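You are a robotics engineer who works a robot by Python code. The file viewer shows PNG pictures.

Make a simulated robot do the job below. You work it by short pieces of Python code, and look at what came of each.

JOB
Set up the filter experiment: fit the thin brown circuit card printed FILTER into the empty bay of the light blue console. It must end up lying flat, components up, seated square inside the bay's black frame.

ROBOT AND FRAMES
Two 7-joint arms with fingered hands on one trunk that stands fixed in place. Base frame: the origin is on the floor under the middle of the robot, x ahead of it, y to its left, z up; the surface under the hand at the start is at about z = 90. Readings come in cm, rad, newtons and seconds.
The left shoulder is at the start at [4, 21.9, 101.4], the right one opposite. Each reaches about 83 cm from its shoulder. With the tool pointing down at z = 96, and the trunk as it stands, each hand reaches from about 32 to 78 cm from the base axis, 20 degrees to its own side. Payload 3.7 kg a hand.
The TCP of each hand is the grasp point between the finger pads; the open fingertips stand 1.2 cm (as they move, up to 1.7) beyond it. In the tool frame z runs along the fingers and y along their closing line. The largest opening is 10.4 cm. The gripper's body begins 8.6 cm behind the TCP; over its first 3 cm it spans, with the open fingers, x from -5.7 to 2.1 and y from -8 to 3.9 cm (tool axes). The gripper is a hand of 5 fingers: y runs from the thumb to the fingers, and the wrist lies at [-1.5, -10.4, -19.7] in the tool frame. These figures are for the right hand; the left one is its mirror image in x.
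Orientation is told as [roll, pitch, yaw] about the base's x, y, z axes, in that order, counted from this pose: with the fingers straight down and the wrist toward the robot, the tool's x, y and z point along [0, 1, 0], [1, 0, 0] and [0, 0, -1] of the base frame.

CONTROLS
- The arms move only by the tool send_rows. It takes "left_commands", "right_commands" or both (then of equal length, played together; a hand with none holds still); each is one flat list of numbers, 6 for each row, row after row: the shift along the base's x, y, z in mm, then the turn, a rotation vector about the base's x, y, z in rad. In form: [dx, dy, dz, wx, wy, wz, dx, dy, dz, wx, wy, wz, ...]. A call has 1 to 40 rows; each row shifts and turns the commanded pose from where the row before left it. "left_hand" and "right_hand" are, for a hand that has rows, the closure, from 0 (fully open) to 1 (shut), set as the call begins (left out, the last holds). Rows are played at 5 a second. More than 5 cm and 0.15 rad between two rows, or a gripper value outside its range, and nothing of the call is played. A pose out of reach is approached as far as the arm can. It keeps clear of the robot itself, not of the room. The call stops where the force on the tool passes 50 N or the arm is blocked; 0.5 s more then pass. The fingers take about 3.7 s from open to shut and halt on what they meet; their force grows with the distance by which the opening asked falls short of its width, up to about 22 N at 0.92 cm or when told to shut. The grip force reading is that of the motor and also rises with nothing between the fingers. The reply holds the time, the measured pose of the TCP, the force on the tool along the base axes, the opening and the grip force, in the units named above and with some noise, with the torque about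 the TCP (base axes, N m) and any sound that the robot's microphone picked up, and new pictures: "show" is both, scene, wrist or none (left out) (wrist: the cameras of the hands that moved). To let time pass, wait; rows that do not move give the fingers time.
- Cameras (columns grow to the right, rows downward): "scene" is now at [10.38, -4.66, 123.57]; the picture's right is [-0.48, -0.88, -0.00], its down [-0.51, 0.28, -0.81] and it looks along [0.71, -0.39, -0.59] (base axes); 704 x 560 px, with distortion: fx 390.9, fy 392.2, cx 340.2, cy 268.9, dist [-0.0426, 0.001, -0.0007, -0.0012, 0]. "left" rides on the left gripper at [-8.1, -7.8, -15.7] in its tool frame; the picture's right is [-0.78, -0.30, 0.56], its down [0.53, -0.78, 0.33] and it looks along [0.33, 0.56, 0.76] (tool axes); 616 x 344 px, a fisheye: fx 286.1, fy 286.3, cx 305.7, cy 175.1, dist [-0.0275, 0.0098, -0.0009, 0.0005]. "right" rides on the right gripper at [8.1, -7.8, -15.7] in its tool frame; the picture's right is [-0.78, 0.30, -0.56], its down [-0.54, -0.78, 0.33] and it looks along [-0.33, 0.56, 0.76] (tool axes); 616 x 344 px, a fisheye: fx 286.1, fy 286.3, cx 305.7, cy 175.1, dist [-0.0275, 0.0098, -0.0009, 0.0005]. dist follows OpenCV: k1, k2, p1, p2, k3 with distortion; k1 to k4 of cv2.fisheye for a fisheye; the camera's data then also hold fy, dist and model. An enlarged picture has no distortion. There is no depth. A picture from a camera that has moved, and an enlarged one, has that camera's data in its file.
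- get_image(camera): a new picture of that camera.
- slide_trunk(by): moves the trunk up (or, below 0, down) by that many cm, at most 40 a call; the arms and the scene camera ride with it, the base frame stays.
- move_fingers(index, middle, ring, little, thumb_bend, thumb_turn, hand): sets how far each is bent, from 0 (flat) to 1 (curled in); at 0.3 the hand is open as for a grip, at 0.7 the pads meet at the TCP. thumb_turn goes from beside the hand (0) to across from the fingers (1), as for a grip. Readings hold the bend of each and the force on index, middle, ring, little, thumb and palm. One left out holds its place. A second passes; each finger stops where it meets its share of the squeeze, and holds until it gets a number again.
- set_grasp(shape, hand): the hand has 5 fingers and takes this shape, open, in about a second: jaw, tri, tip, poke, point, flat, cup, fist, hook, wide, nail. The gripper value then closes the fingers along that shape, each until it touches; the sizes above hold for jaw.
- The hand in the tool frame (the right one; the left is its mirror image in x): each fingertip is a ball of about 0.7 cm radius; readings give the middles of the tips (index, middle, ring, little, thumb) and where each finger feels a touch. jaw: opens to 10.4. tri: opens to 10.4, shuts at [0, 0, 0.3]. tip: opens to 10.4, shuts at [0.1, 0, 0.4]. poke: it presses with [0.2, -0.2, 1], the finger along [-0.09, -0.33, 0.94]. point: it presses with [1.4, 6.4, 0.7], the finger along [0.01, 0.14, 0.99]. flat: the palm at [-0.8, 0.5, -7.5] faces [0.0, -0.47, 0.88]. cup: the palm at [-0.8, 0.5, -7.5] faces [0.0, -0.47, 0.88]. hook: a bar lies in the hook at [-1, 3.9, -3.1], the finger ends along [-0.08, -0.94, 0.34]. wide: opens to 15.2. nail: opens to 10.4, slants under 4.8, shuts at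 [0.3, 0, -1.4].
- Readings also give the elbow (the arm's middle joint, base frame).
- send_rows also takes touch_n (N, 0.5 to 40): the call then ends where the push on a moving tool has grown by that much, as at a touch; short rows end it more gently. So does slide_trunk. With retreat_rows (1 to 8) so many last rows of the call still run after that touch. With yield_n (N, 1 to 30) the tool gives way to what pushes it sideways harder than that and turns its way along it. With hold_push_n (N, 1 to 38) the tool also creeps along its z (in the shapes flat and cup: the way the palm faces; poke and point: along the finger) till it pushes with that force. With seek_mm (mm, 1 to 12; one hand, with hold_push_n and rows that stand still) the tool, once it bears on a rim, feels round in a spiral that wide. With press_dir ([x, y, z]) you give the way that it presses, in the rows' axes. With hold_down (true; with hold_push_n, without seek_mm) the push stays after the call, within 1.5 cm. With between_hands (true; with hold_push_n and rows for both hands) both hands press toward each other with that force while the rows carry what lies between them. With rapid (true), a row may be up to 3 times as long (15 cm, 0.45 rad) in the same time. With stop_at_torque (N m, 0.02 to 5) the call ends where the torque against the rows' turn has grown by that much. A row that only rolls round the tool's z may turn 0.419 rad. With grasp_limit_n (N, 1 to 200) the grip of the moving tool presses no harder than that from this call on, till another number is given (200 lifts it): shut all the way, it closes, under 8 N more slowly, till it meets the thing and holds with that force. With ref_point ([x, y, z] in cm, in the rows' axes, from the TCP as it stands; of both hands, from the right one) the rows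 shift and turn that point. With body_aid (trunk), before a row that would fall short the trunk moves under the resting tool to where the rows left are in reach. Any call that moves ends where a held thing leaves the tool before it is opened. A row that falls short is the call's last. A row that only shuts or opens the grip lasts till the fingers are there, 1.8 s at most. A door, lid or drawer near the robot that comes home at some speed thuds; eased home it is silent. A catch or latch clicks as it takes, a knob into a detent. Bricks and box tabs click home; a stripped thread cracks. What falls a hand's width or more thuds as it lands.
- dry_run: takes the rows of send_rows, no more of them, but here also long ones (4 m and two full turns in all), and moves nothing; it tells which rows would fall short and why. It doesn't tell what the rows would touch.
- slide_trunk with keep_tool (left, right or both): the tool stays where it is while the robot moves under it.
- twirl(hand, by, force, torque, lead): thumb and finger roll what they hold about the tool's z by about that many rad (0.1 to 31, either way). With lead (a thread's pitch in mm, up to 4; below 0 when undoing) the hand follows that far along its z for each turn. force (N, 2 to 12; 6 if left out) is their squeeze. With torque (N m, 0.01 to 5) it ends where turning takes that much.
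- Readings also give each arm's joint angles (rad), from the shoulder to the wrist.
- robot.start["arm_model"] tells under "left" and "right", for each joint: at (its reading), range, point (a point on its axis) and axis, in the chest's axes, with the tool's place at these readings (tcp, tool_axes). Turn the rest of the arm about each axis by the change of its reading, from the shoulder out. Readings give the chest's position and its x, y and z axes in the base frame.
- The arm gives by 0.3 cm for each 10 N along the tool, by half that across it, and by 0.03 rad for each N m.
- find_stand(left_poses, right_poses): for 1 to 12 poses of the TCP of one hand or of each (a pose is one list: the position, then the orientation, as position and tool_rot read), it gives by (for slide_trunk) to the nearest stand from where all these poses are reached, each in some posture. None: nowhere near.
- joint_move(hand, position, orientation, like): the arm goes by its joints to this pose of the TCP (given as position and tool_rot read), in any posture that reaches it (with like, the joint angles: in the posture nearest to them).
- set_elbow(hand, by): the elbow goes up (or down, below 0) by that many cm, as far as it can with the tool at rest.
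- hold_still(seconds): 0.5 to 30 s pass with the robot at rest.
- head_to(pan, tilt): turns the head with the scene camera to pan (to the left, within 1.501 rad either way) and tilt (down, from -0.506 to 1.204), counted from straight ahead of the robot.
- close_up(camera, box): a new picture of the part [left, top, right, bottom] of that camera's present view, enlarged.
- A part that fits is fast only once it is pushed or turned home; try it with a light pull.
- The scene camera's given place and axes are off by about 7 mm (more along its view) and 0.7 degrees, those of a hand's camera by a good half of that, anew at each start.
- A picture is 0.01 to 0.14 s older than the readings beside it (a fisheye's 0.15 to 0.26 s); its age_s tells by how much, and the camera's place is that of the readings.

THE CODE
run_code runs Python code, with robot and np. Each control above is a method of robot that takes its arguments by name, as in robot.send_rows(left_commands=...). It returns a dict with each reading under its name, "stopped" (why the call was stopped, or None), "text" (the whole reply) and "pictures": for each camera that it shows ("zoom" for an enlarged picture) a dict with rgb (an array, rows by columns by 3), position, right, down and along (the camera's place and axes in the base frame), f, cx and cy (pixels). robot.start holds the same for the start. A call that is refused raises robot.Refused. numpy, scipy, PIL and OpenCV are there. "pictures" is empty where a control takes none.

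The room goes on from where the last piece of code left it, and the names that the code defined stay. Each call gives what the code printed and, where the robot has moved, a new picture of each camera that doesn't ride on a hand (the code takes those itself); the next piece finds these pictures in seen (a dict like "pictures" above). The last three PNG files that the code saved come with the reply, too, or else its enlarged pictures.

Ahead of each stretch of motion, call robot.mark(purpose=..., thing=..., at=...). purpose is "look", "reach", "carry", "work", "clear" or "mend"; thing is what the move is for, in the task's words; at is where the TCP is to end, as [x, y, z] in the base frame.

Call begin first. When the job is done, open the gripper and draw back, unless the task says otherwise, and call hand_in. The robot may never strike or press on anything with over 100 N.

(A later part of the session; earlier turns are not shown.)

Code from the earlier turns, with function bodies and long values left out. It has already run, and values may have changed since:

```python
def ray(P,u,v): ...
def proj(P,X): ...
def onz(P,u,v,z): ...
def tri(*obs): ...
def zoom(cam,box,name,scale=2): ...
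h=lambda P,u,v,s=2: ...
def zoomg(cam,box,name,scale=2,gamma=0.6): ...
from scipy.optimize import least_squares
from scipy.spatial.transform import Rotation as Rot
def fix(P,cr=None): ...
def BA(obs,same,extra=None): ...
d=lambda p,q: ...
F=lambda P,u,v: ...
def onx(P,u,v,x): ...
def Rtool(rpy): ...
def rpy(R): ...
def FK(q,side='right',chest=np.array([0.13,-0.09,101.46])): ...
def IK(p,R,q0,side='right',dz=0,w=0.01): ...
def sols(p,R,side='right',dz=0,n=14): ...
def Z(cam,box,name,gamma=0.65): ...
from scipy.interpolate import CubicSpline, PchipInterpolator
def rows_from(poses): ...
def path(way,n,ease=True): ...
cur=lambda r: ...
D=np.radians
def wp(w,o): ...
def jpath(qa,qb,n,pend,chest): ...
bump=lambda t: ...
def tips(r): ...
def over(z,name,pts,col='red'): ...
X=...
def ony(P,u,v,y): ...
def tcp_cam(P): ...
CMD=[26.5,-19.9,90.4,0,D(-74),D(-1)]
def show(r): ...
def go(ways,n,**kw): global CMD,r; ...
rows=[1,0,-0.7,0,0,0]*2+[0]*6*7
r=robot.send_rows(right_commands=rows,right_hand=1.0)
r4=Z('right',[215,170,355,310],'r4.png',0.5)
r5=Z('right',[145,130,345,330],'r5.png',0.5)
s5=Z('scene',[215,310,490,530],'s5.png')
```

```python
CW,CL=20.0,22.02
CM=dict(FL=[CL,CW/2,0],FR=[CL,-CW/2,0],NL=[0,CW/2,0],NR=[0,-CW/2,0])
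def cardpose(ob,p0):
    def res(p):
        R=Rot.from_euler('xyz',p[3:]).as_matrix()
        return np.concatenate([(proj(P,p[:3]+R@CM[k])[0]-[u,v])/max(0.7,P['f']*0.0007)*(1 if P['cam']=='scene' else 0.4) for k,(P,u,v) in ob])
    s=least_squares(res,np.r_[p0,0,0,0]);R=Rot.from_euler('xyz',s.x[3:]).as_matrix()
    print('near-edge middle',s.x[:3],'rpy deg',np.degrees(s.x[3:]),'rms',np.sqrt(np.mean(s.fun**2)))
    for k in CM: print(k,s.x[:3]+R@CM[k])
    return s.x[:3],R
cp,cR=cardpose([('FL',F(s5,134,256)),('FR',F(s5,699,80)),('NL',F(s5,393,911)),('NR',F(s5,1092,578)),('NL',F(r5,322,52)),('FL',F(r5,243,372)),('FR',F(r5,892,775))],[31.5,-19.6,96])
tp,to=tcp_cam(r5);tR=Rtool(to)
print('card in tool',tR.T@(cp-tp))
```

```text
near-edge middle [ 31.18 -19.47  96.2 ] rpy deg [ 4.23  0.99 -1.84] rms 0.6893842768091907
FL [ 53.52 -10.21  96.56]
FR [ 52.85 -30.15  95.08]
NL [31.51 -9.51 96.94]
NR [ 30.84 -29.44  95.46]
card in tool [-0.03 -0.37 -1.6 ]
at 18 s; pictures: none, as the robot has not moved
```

```python
def grip_rel(cp,cR):
    return cR.T@(np.array(CMD[:3])-cp),cR.T@Rtool(CMD[3:])
def cpath(ways,n,cp,cR):
    gp,gR=grip_rel(cp,cR)
    W=np.array([list(cp)+list(Rot.from_matrix(cR).as_euler('xyz'))]+[list(w[:3])+list(D(w[3:])) for w in ways])
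    s=np.r_[0,np.cumsum(np.linalg.norm(np.diff(W[:,:3],axis=0),axis=1)+20*np.linalg.norm(np.diff(W[:,3:],axis=0),axis=1))]
    t=np.linspace(0,1,n+1);t=0.2*t+0.8*(3*t*t-2*t**3);out=[]
    for w in PchipInterpolator(s/s[-1],W)(t):
        R=Rot.from_euler('xyz',w[3:]).as_matrix();out.append((w[:3]+R@gp,R@gR))
    return out
def play(ps,**kw):
    global CMD,r
    r=robot.send_rows(right_commands=rows_from(ps),**kw);CMD=list(ps[-1][0])+list(rpy(ps[-1][1]));show(r);return r
ps=cpath([[36,-19.2,101,1.5,0,-1],[43,-18.9,103,0,1,0],[55,-18.5,103.5,0,5,0.2],[62.3,-18.3,102.7,0,8,0.2]],22,cp,cR)
dr=robot.dry_run(right_commands=rows_from(ps));print(dr['text'])
print(np.array([p+R@[-1.5,-10.4,-19.7] for p,R in ps[::3]]))
if 'every row is in reach' in dr['text']:
    robot.mark(purpose='carry',thing='FILTER circuit card',at=[64.5,-18.3,100.4])
    play(ps)
    r6=Z('right',[145,130,345,330],'r6.png',0.5)
    s6=Z('scene',[140,190,340,350],'s6.png')
    print(tcp_cam(r6),CMD)
```

```text
every row is in reach
right fingertips at the last pose, as now bent (base frame): [[64.4, -17.6, 103.0], [64.3, -19.4, 103.0], [64.1, -21.0, 103.3], [63.2, -22.5, 104.0], [64.0, -18.3, 101.8]]
[[ 11.9  -20.94  88.81]
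 [ 13.33 -21.08  90.58]
 [ 16.65 -21.31  93.27]
 [ 22.2  -21.56  95.46]
 [ 28.42 -21.42  96.54]
 [ 34.3  -21.25  97.5 ]
 [ 39.03 -21.11  97.9 ]
 [ 41.92 -21.03  97.89]]
time: 23.0
right_position: [64.06, -18.45, 102.41]
right_tool_rot: [-0.264, -1.285, 0.285]
right_force: [0.0, -0.6, -1.6]
right_ft_torque: [-0.02, 0.15, -0.01]
right_gripper_width: 0.11
right_grip_force: 22.1
right_shape: jaw
right_bend: [0.71, 0.71, 0.7, 0.7, 0.69, 1.0]
right_finger forces: [14.1, 4.0, 2.2, 1.9, 20.8, 0.1]
right_fingertips: [[1.08, 0.45, 0.29], [-1.18, 0.55, 0.21], [-2.64, 0.73, 0.04], [-4.09, 1.06, -1.22], [0.0, -0.86, 0.16]]
right_touch: [[1.08, 0.39, -0.42], [-1.04, 0.02, 0.29], [-2.76, 0.72, -0.72], [-4.17, 0.57, -1.18], [-0.04, -0.27, 0.18]]
right_joint angles: [0.475, 0.559, -0.738, 1.642, 1.761, 0.649, -1.26]
right_elbow: [17.83, -37.69, 97.34]
right joints allow a turn about the tool's z of: [1.92, -2.094]
chest position: [0.49, -0.1, 121.32]
r6.png (616, 616, 3) 697.4 507.5 126.2
s6.png (563, 704, 3) 1359.7 704.5 277.3
(array([ 64.2 , -18.29, 102.25]), array([-0.26, -1.29,  0.28])) [np.float64(64.09417139388474), np.float64(-18.474261620271697), np.float64(102.29220911140206), np.float64(-0.24983584036339795), np.float64(-1.2810016721699649), np.float64(0.27343599786434464)]
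at 23 s; pictures: scene, r6.png, s6.png
```

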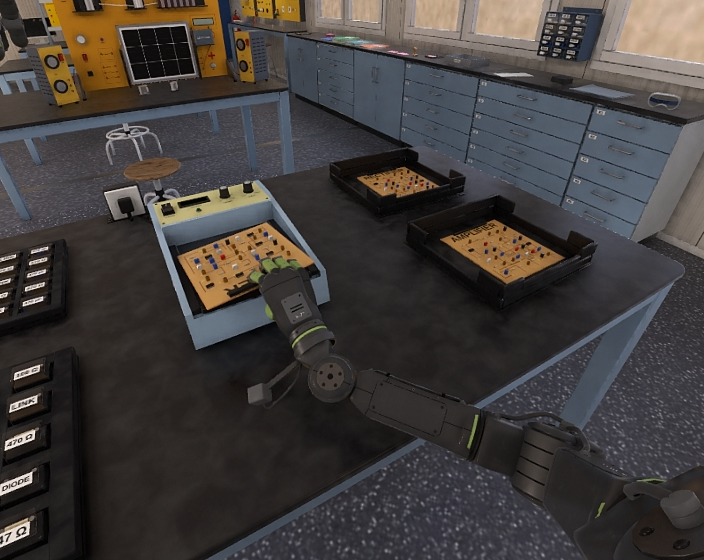

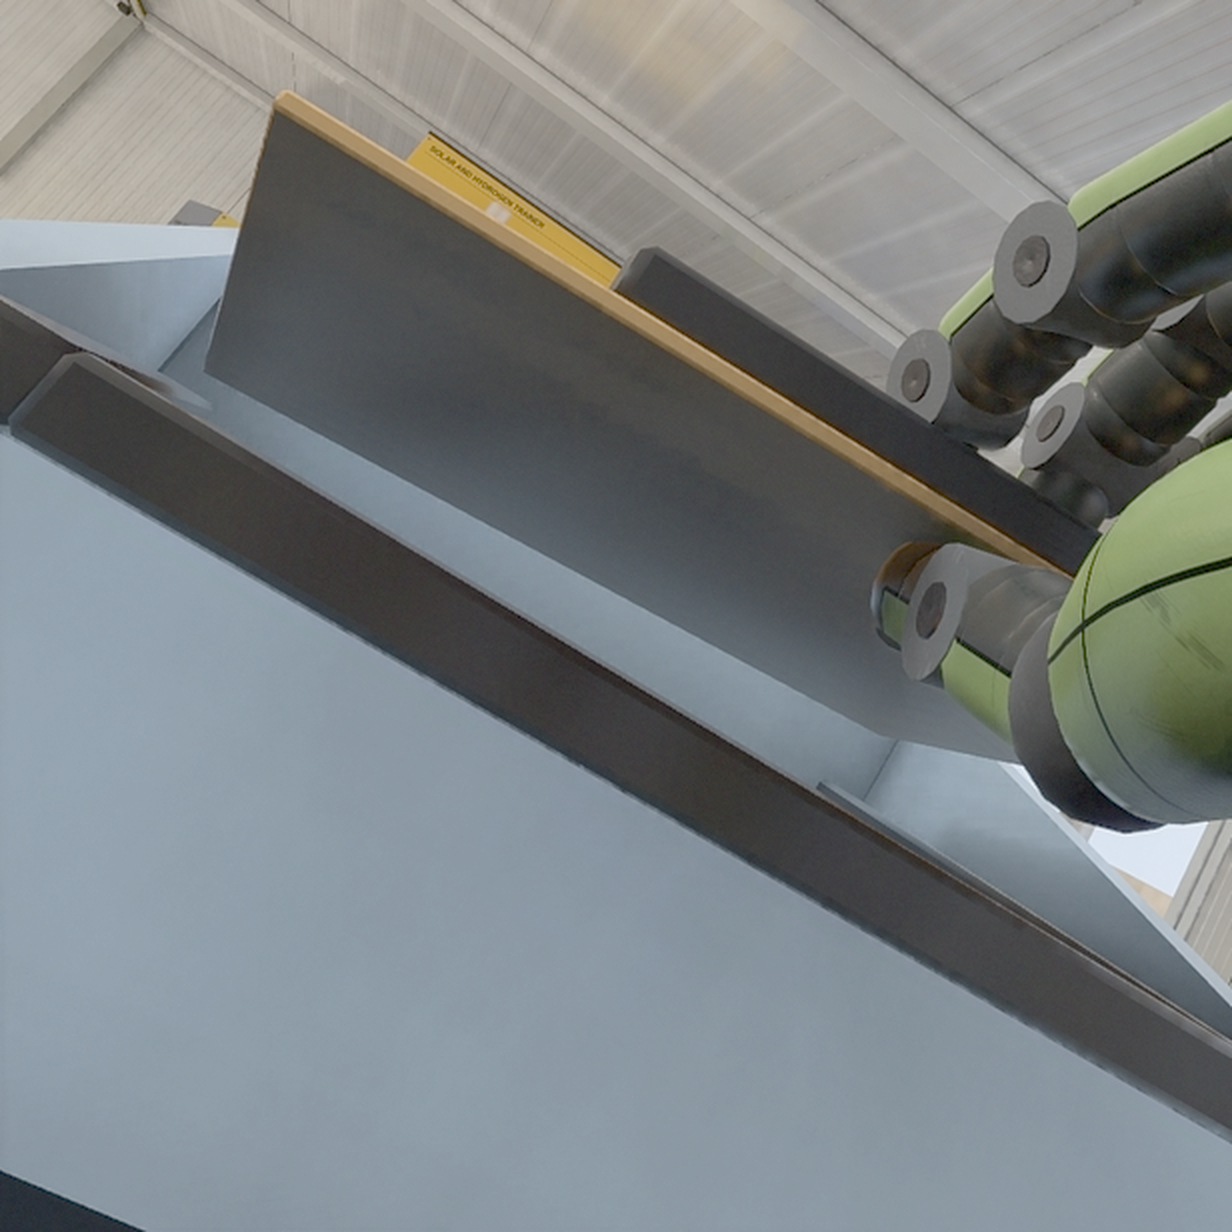

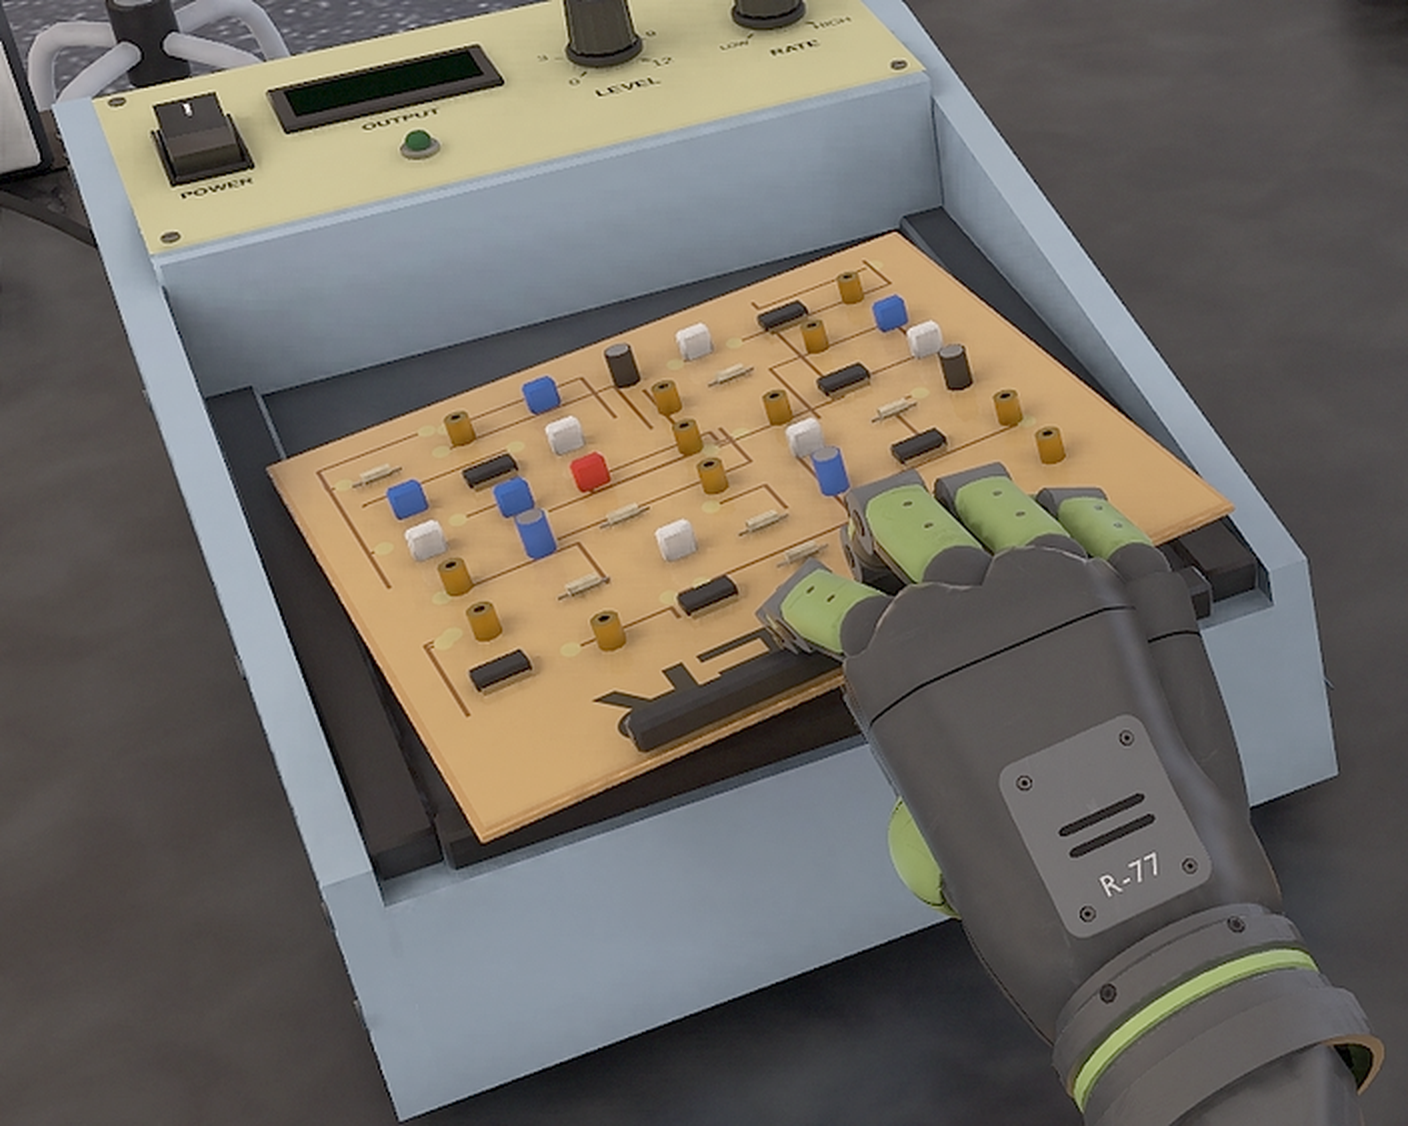

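```python
def reg(P,marks):
    def mk(e): return fix(fix(P),{P['cam']:np.r_[0,0,0,e]})
    def res(e): return np.r_[np.concatenate([proj(mk(e),X[k])[0]-h(P,*uv)[1:] for k,uv in marks.items()]),e/0.01]
    s=least_squares(res,np.zeros(3));print('reg',np.degrees(s.x),'px',np.abs(s.fun[:-3]).max().round(1));return mk(s.x)
s6f=reg(s6,dict(BL=(400,1121),BR=(1338,773),TL=(322,887),TR=(1306,559),DL=(385,906),DR=(1271,602),railL=(251,387),railRo=(943,207),scrL=(170,237),scrR=(898,65)))
cp,cR=cardpose([('FL',h(s6f,266,468)),('FR',h(s6f,896,231)),('NL',h(s6f,484,841)),('NR',h(s6f,1235,510)),('NL',F(r6,278,96)),('FL',F(r6,205,368)),('FR',F(r6,884,731))],[62.3,-18.3,102.7])
Lp=robot.get_image(camera='left')['pictures']['left'];Lp['cam']='left'
uv=proj(fix(Lp),[cp+cR@CM[k] for k in CM]+[X['scrL'],X['scrR']]);print(uv)
LB=[*(uv.min(0)+8),*(uv.max(0)-8)]
l6=Z('left',LB,'l6.png')
s6b=Z('scene',[230,300,555,560],'s6b.png',0.55)
```

```text
reg [-0.01  0.01  0.06] px 0.9
near-edge middle [ 62.48 -18.38 102.17] rpy deg [-4.21  5.73  3.22] rms 2.2764590128468662
FL [83.72 -7.2  99.24]
FR [ 84.99 -27.1  100.71]
NL [ 61.85  -8.43 101.44]
NR [ 63.12 -28.33 102.9 ]
[[404.85 138.09]
 [467.54  84.82]
 [458.8  212.89]
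 [534.2  148.58]
 [382.3  108.98]
 [457.73  56.71]]
l6.png (616, 616, 3) 805.8 -246.4 468.7
s6b.png (563, 704, 3) 809.8 236.5 -64.3
at 23 s; pictures: l6.png, s6b.png
```

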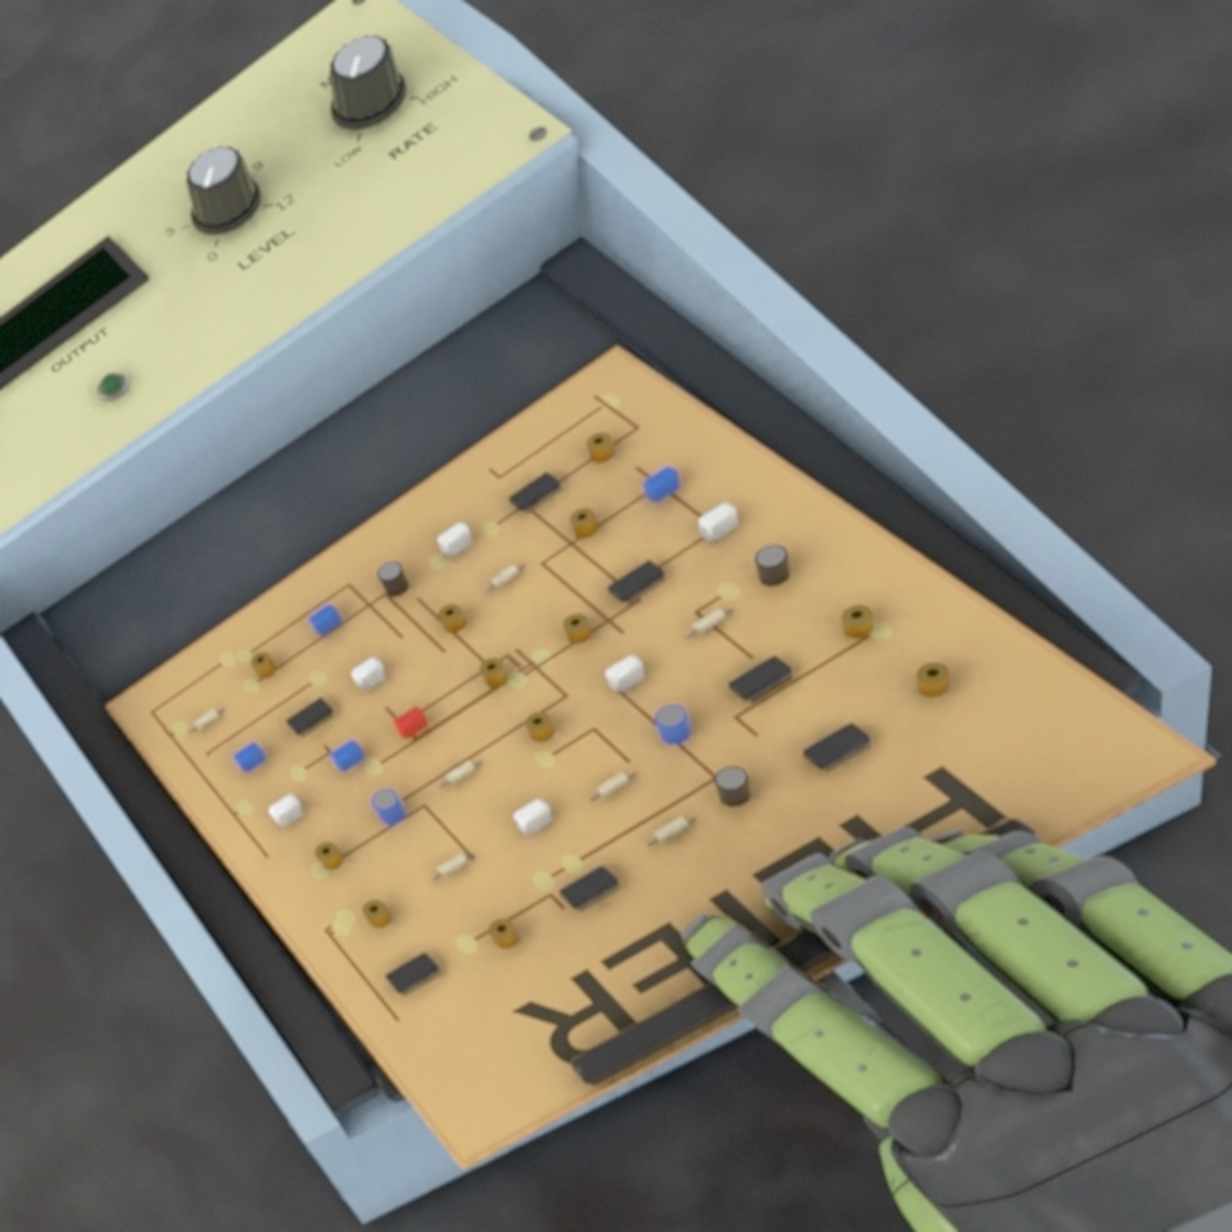

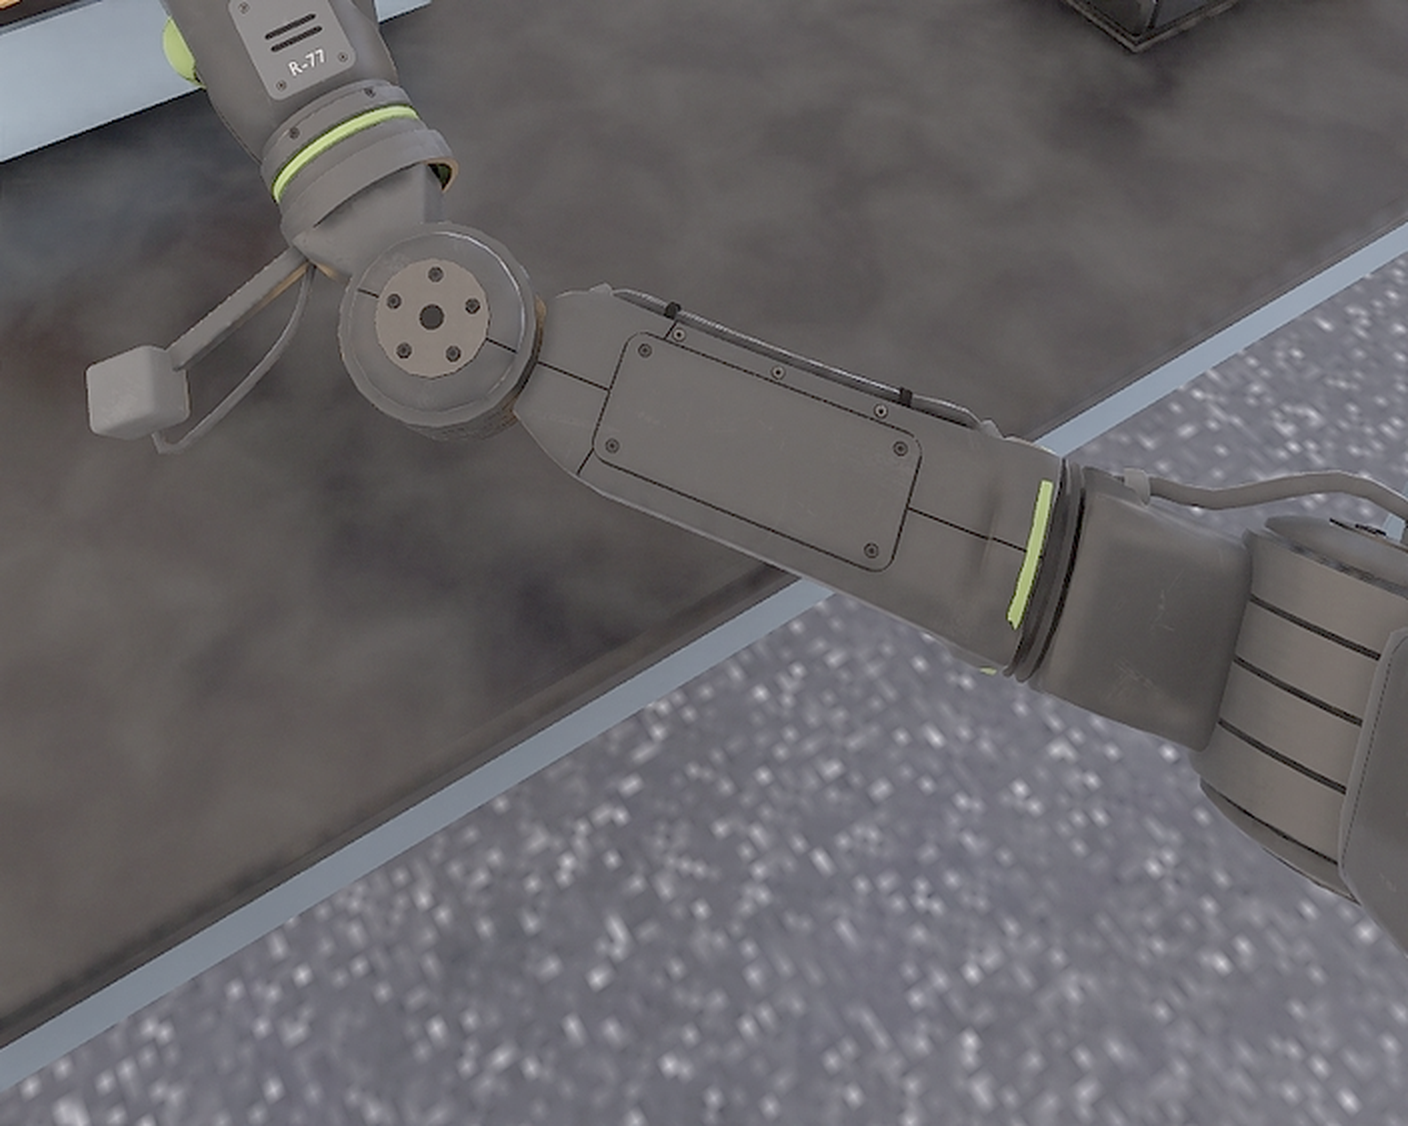

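```python
LM=dict(BL=(364,1224),BR=(1200,803),TL=(305,1141),TR=(1211,666),TRi=(1162,690),railL=(38,613),railRo=(582,237),scrR=(538,133))
l6f=reg(l6,LM)
r6f=reg(r6,dict(frL=(10,432),railR=(821,783),railRo=(864,800)))
ob=[('FL',h(s6f,266,468)),('FR',h(s6f,896,231)),('NL',h(s6f,484,841)),('NR',h(s6f,1235,510)),
('FL',h(l6f,105,707)),('FR',h(l6f,617,344)),('NL',h(l6f,464,1171)),('NR',h(l6f,1218,764))]
cp,cR=cardpose(ob,[62.3,-18.3,102.7])
for k in CM: print(k,tri(*[o for kk,o in ob if kk==k]))
print((proj(r6f,[cp+cR@CM[k] for k in CM])+.5)*2-.5)
_=cardpose(ob[:4],[62.3,-18.3,102.7])
```

```text
reg [-0.11  0.02 -0.08] px 2.3
reg [0.02 0.22 0.47] px 2.9
near-edge middle [ 62.19 -18.24 102.32] rpy deg [-4.39  5.46  2.85] rms 2.9919403801585776
FL [83.51 -7.19 99.47]
FR [ 84.65 -27.1  100.99]
NL [ 61.62  -8.28 101.56]
NR [ 62.76 -28.19 103.09]
FL (array([83.84, -7.38, 99.24]), [0.29, 0.29])
FR (array([ 83.22, -26.68, 101.96]), [0.24, 0.24])
NL (array([ 62.21,  -8.34, 101.04]), [0.13, 0.13])
NR (array([ 62.33, -27.89, 103.47]), [0.06, 0.06])
[[ 196.8   351.56]
 [ 885.89  709.59]
 [ 261.42   84.01]
 [1527.3   844.41]]
near-edge middle [ 62.49 -18.38 102.11] rpy deg [-4.32  5.24  3.53] rms 0.2141464986362182
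FL [83.7  -7.08 99.35]
FR [ 85.06 -26.98 100.84]
NL [ 61.81  -8.43 101.36]
NR [ 63.17 -28.33 102.86]
at 23 s; pictures: none, as the robot has not moved
```

```python
_=cardpose(ob[4:],[62.3,-18.3,102.7])
r=robot.hold_still(seconds=0.5);show(r)
r6=Z('right',[145,130,345,330],'r6.png',0.5)
s6=Z('scene',[140,190,340,350],'s6.png')
l6=Z('left',LB,'l6.png')
print([P['age_s'] for P in (r6,s6,l6)])
```

```text
near-edge middle [ 62.26 -18.16 102.31] rpy deg [-2.39  6.89  1.24] rms 0.14187820436253207
FL [83.85 -7.69 99.26]
FR [ 84.39 -27.67 100.09]
NL [ 62.    -8.17 101.9 ]
NR [ 62.53 -28.14 102.73]
time: 23.5
right_position: [64.03, -18.45, 102.41]
right_tool_rot: [-0.265, -1.284, 0.283]
right_force: [0.5, -0.4, -1.4]
right_mean force: [0.0, -0.07, -1.99]
right_ft_torque: [-0.03, 0.16, -0.01]
right_gripper_width: 0.15
right_grip_force: 21.6
right_shape: jaw
right_bend: [0.7, 0.71, 0.71, 0.71, 0.69, 1.0]
right_finger forces: [13.2, 4.5, 2.3, 0.7, 20.2, 0.0]
right_fingertips: [[0.42, 0.68, 0.25], [-1.18, 0.55, 0.21], [-2.82, 0.6, 0.03], [-3.92, 0.94, -1.29], [-0.18, -0.61, 0.26]]
right_touch: [[0.51, 0.79, -0.61], [-0.99, 0.03, 0.32], [-2.72, 0.5, -0.73], [-3.92, 0.42, -1.3], [-0.23, -0.2, 0.08]]
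right_joint angles: [0.475, 0.559, -0.738, 1.642, 1.763, 0.649, -1.26]
right_elbow: [17.83, -37.69, 97.34]
chest position: [0.48, -0.1, 121.32]
r6.png (616, 616, 3) 697.4 507.5 126.2
s6.png (563, 704, 3) 1359.7 704.5 277.3
l6.png (616, 616, 3) 805.8 -246.4 468.7
[0.179, 0.027, 0.192]
at 24 s; pictures: scene, r6.png, s6.png, l6.png
```

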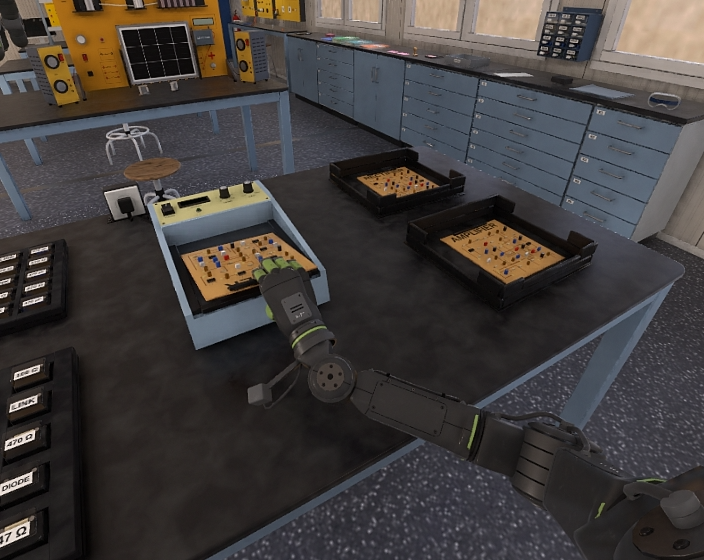

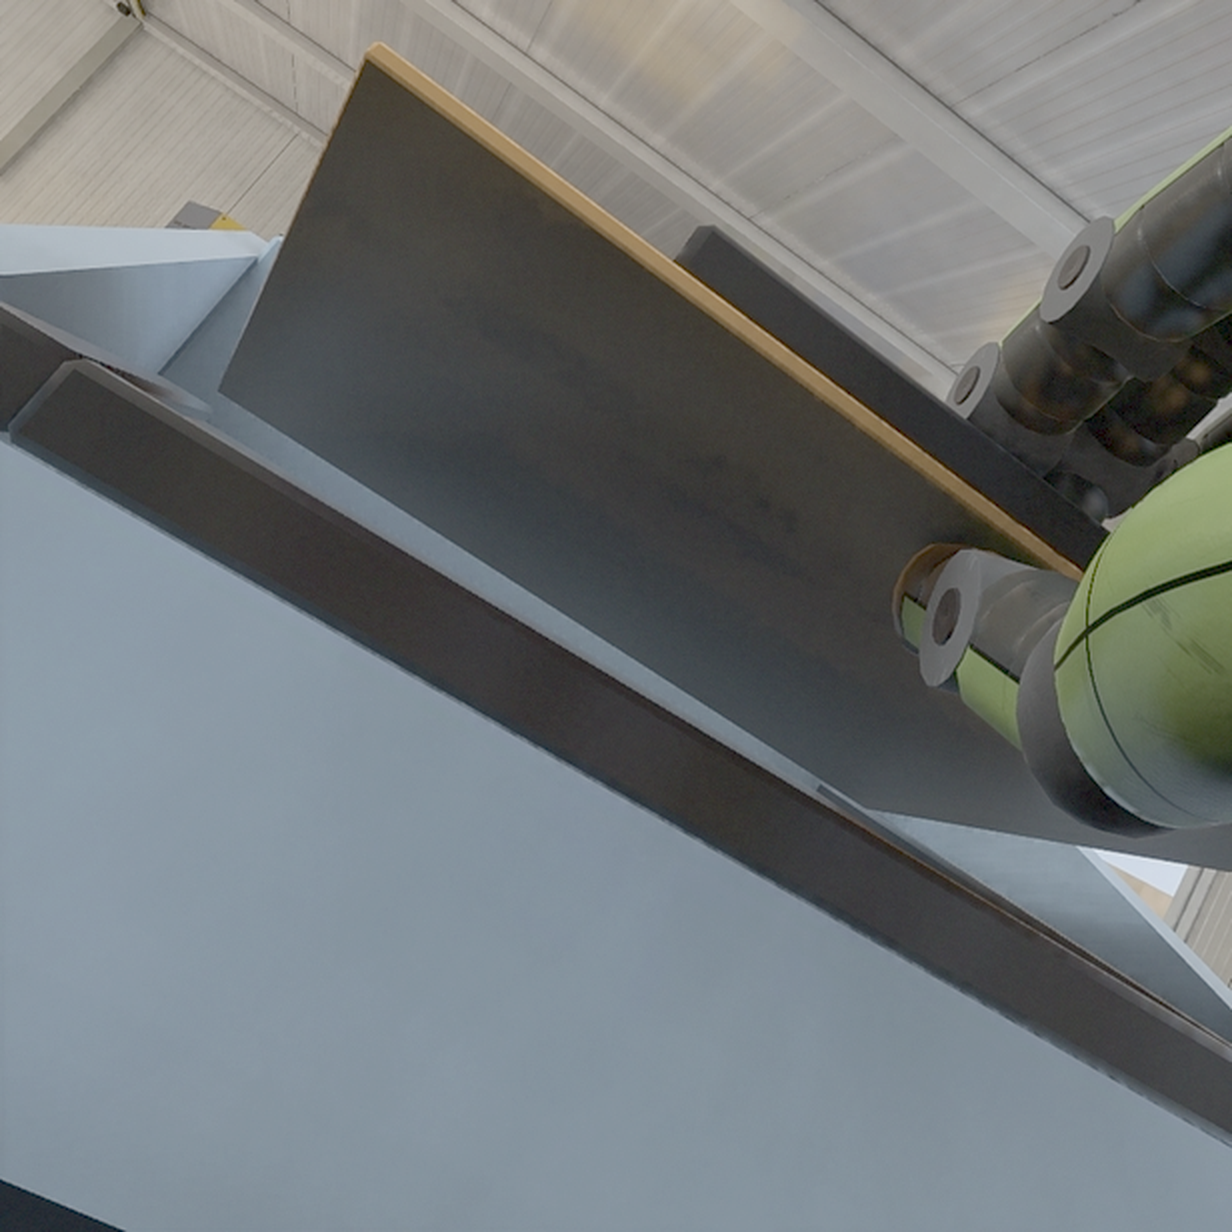

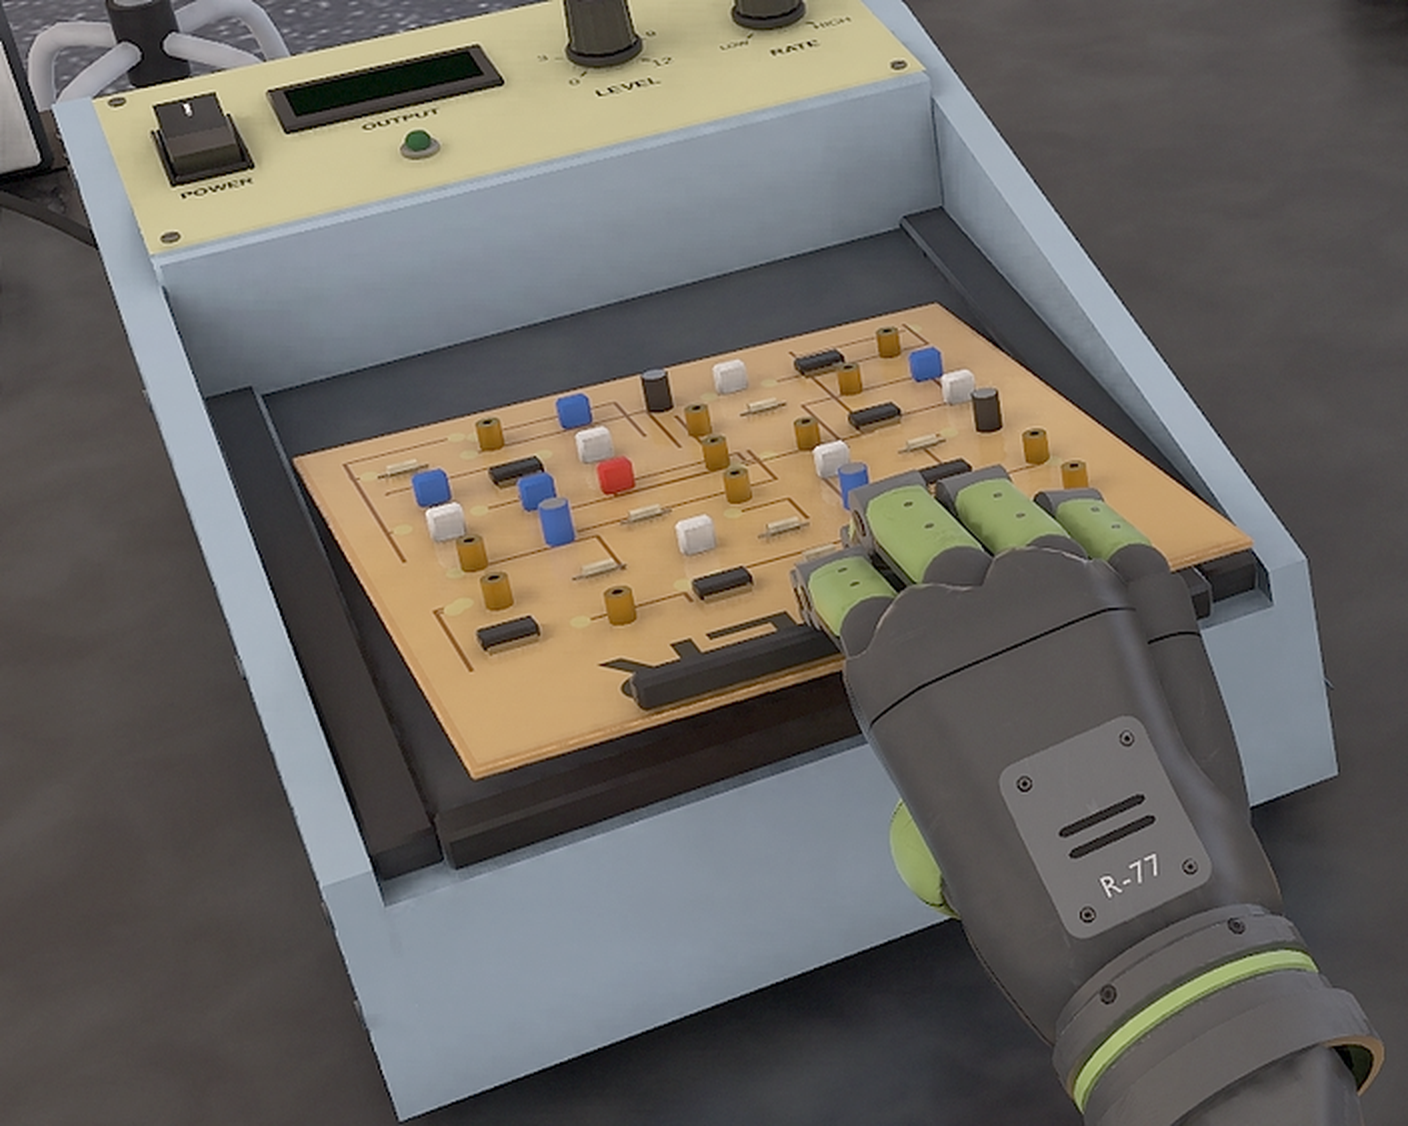

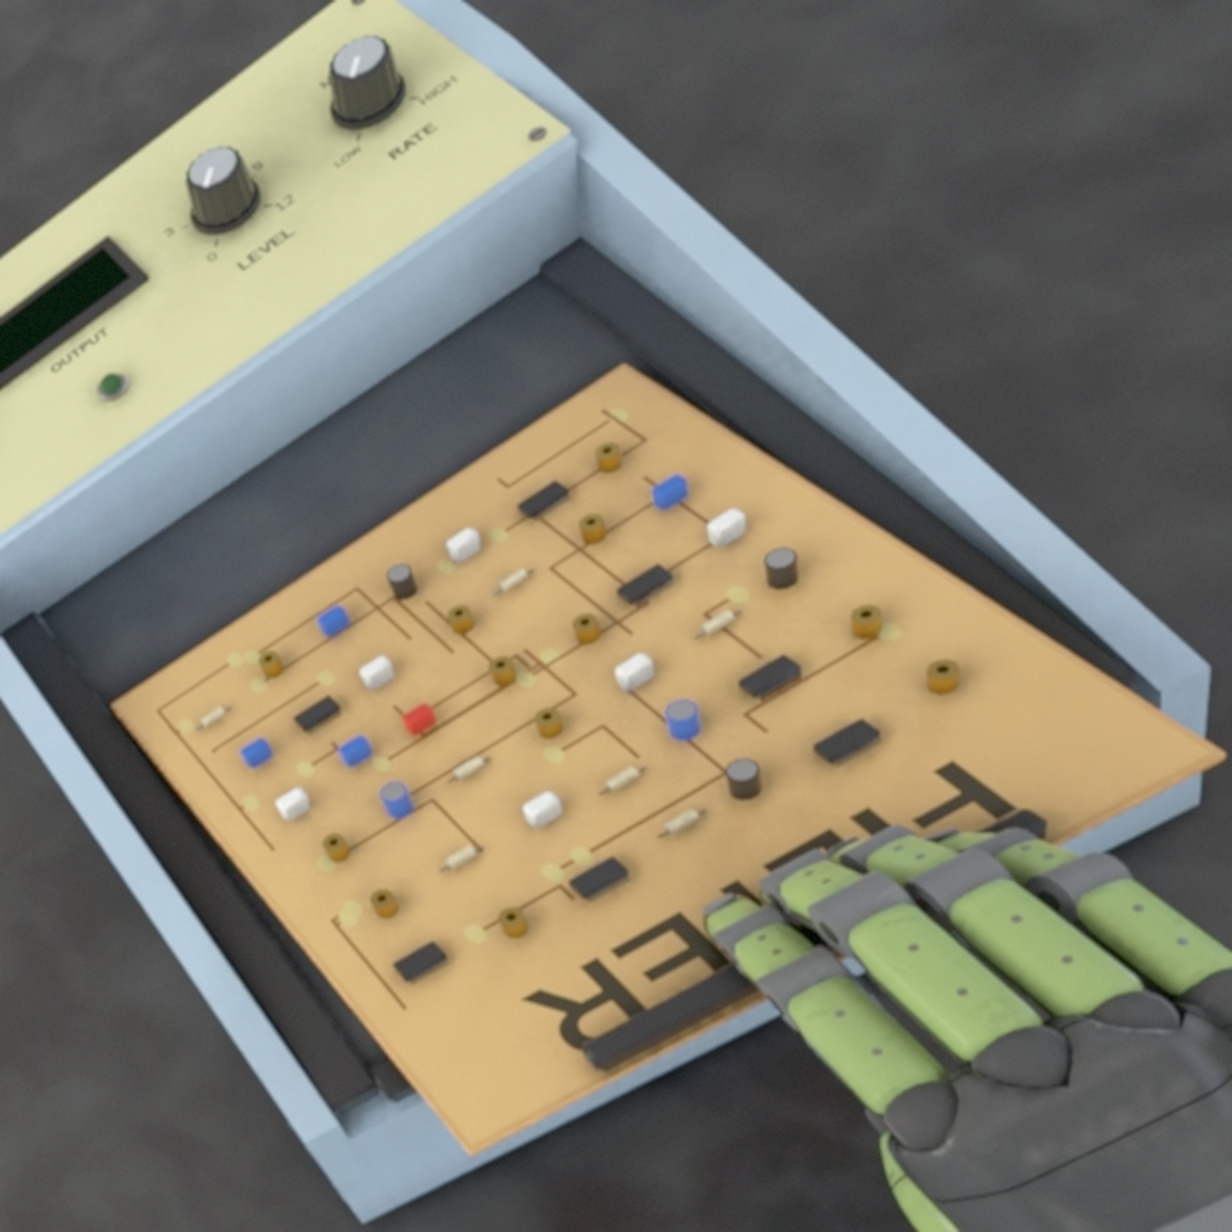

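```python
SM=dict(BL=(400,1121),BR=(1338,773),TL=(322,887),TR=(1306,559),DL=(385,906),DR=(1271,602),railL=(251,387),railRo=(943,207),scrL=(170,237),scrR=(898,65))
s6f=reg(s6,SM);l6f=reg(l6,LM)
cp,cR=cardpose([('FL',h(s6f,292,458)),('FR',h(s6f,936,302)),('NL',h(s6f,474,779)),('NR',h(s6f,1254,543))],[62.3,-18.3,102.7])
_=cardpose([('FL',h(l6f,111,707)),('FR',h(l6f,624,362)),('NL',h(l6f,470,1156)),('NR',h(l6f,1227,757))],[62.3,-18.3,102.7])
print(tips(r))
print({k:X[k] for k in ('floorL','floorR','railL','railR','ftL','ftR','frL','frR','DL','DR','TLi','TRi')})
```

```text
reg [-0.02  0.01  0.06] px 0.9
reg [-0.11  0.02 -0.07] px 2.3
near-edge middle [ 62.4  -18.6  102.47] rpy deg [2.77 9.44 2.1 ] rms 0.18678705065044818
FL [83.82 -7.82 99.34]
FR [ 84.39 -27.79  98.38]
NL [ 62.11  -8.62 102.95]
NR [ 62.68 -28.59 101.99]
near-edge middle [ 62.38 -18.5  102.58] rpy deg [0.63 9.41 1.66] rms 0.17991024465911362
FL [83.82 -7.87 99.09]
FR [ 84.37 -27.86  98.87]
NL [ 62.11  -8.5  102.69]
NR [ 62.65 -28.49 102.47]
[[ 64.44 -17.98 102.96]
 [ 64.41 -19.58 102.97]
 [ 64.3  -21.21 103.19]
 [ 63.16 -22.29 103.95]
 [ 64.12 -18.68 101.77]]
{'floorL': array([89.9 , -7.8 , 98.15]), 'floorR': array([ 90.07, -28.64,  98.12]), 'railL': array([89.95, -7.59, 98.51]), 'railR': array([ 90.07, -28.83,  98.51]), 'ftL': array([66.99, -7.99, 98.48]), 'ftR': array([ 67.05, -28.62,  98.49]), 'frL': array([66.01, -7.98, 97.36]), 'frR': array([ 66.09, -28.7 ,  97.38]), 'DL': array([65.71, -6.11, 97.26]), 'DR': array([ 65.79, -30.46,  97.33]), 'TLi': array([65.94, -6.07, 98.23]), 'TRi': array([ 66.08, -30.54,  98.24])}
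at 24 s; pictures: none, as the robot has not moved
```

```python
def rel(steps,n):
    W=np.array([[0]*6]+steps,float)
    s=np.r_[0,np.cumsum(np.linalg.norm(np.diff(W[:,:3],axis=0),axis=1)+0.35*np.linalg.norm(np.diff(W[:,3:],axis=0),axis=1))]
    t=np.linspace(0,1,n+1);t=0.4*t+0.6*(3*t*t-2*t**3)
    return [(np.array(CMD[:3])+w[:3],Rot.from_rotvec(D(w[3:])).as_matrix()@Rtool(CMD[3:])) for w in PchipInterpolator(s/s[-1],W)(t)]
robot.mark(purpose='carry',thing='FILTER circuit card',at=[64.3,-18.4,99.8])
play(rel([[0.05,0.1,-0.5,0,0,-1.4],[0.2,0.1,-2.5,0,3.5,-1.5]],10))
r7=Z('right',[145,130,345,330],'r7.png',0.5)
s7=Z('scene',[140,190,340,350],'s7.png')
l7=Z('left',LB,'l7.png')
print(tips(r),'wrist',np.array(r['right_position'])+Rtool(r['right_tool_rot'])@[-1.5,-10.4,-19.7])
```

```text
time: 26.0
right_position: [64.25, -18.26, 99.97]
right_tool_rot: [-0.197, -1.226, 0.195]
right_force: [-0.2, 0.0, -0.3]
right_ft_torque: [-0.07, -0.05, 0.0]
right_gripper_width: 0.15
right_grip_force: 21.9
right_shape: jaw
right_bend: [0.7, 0.71, 0.71, 0.7, 0.7, 1.0]
right_finger forces: [11.5, 6.2, 1.3, 0.3, 19.2, 0.0]
right_fingertips: [[0.65, 0.72, 0.45], [-1.17, 0.61, 0.22], [-2.64, 0.5, -0.11], [-4.27, 0.91, -1.17], [0.02, -0.63, 0.21]]
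right_touch: [[0.67, 0.29, 0.3], [-1.16, 0.12, 0.4], [-2.69, 0.42, -0.61], [-4.24, 0.4, -1.11], [-0.01, -0.03, 0.07]]
right_joint angles: [0.457, 0.529, -0.737, 1.614, 1.815, 0.653, -1.318]
right_elbow: [17.58, -36.89, 96.79]
right joints allow a turn about the tool's z of: [1.92, -2.094]
chest position: [0.46, -0.09, 121.32]
r7.png (616, 616, 3) 697.4 507.5 126.2
s7.png (563, 704, 3) 1359.7 704.5 277.3
l7.png (616, 616, 3) 805.8 -246.4 468.7
[[ 64.91 -17.57 100.46]
 [ 64.67 -19.39 100.55]
 [ 64.34 -20.86 100.65]
 [ 63.49 -22.45 101.5 ]
 [ 64.24 -18.28  99.31]] wrist [ 42.23 -20.18  96.81]
at 26 s; pictures: scene, r7.png, s7.png, l7.png
```

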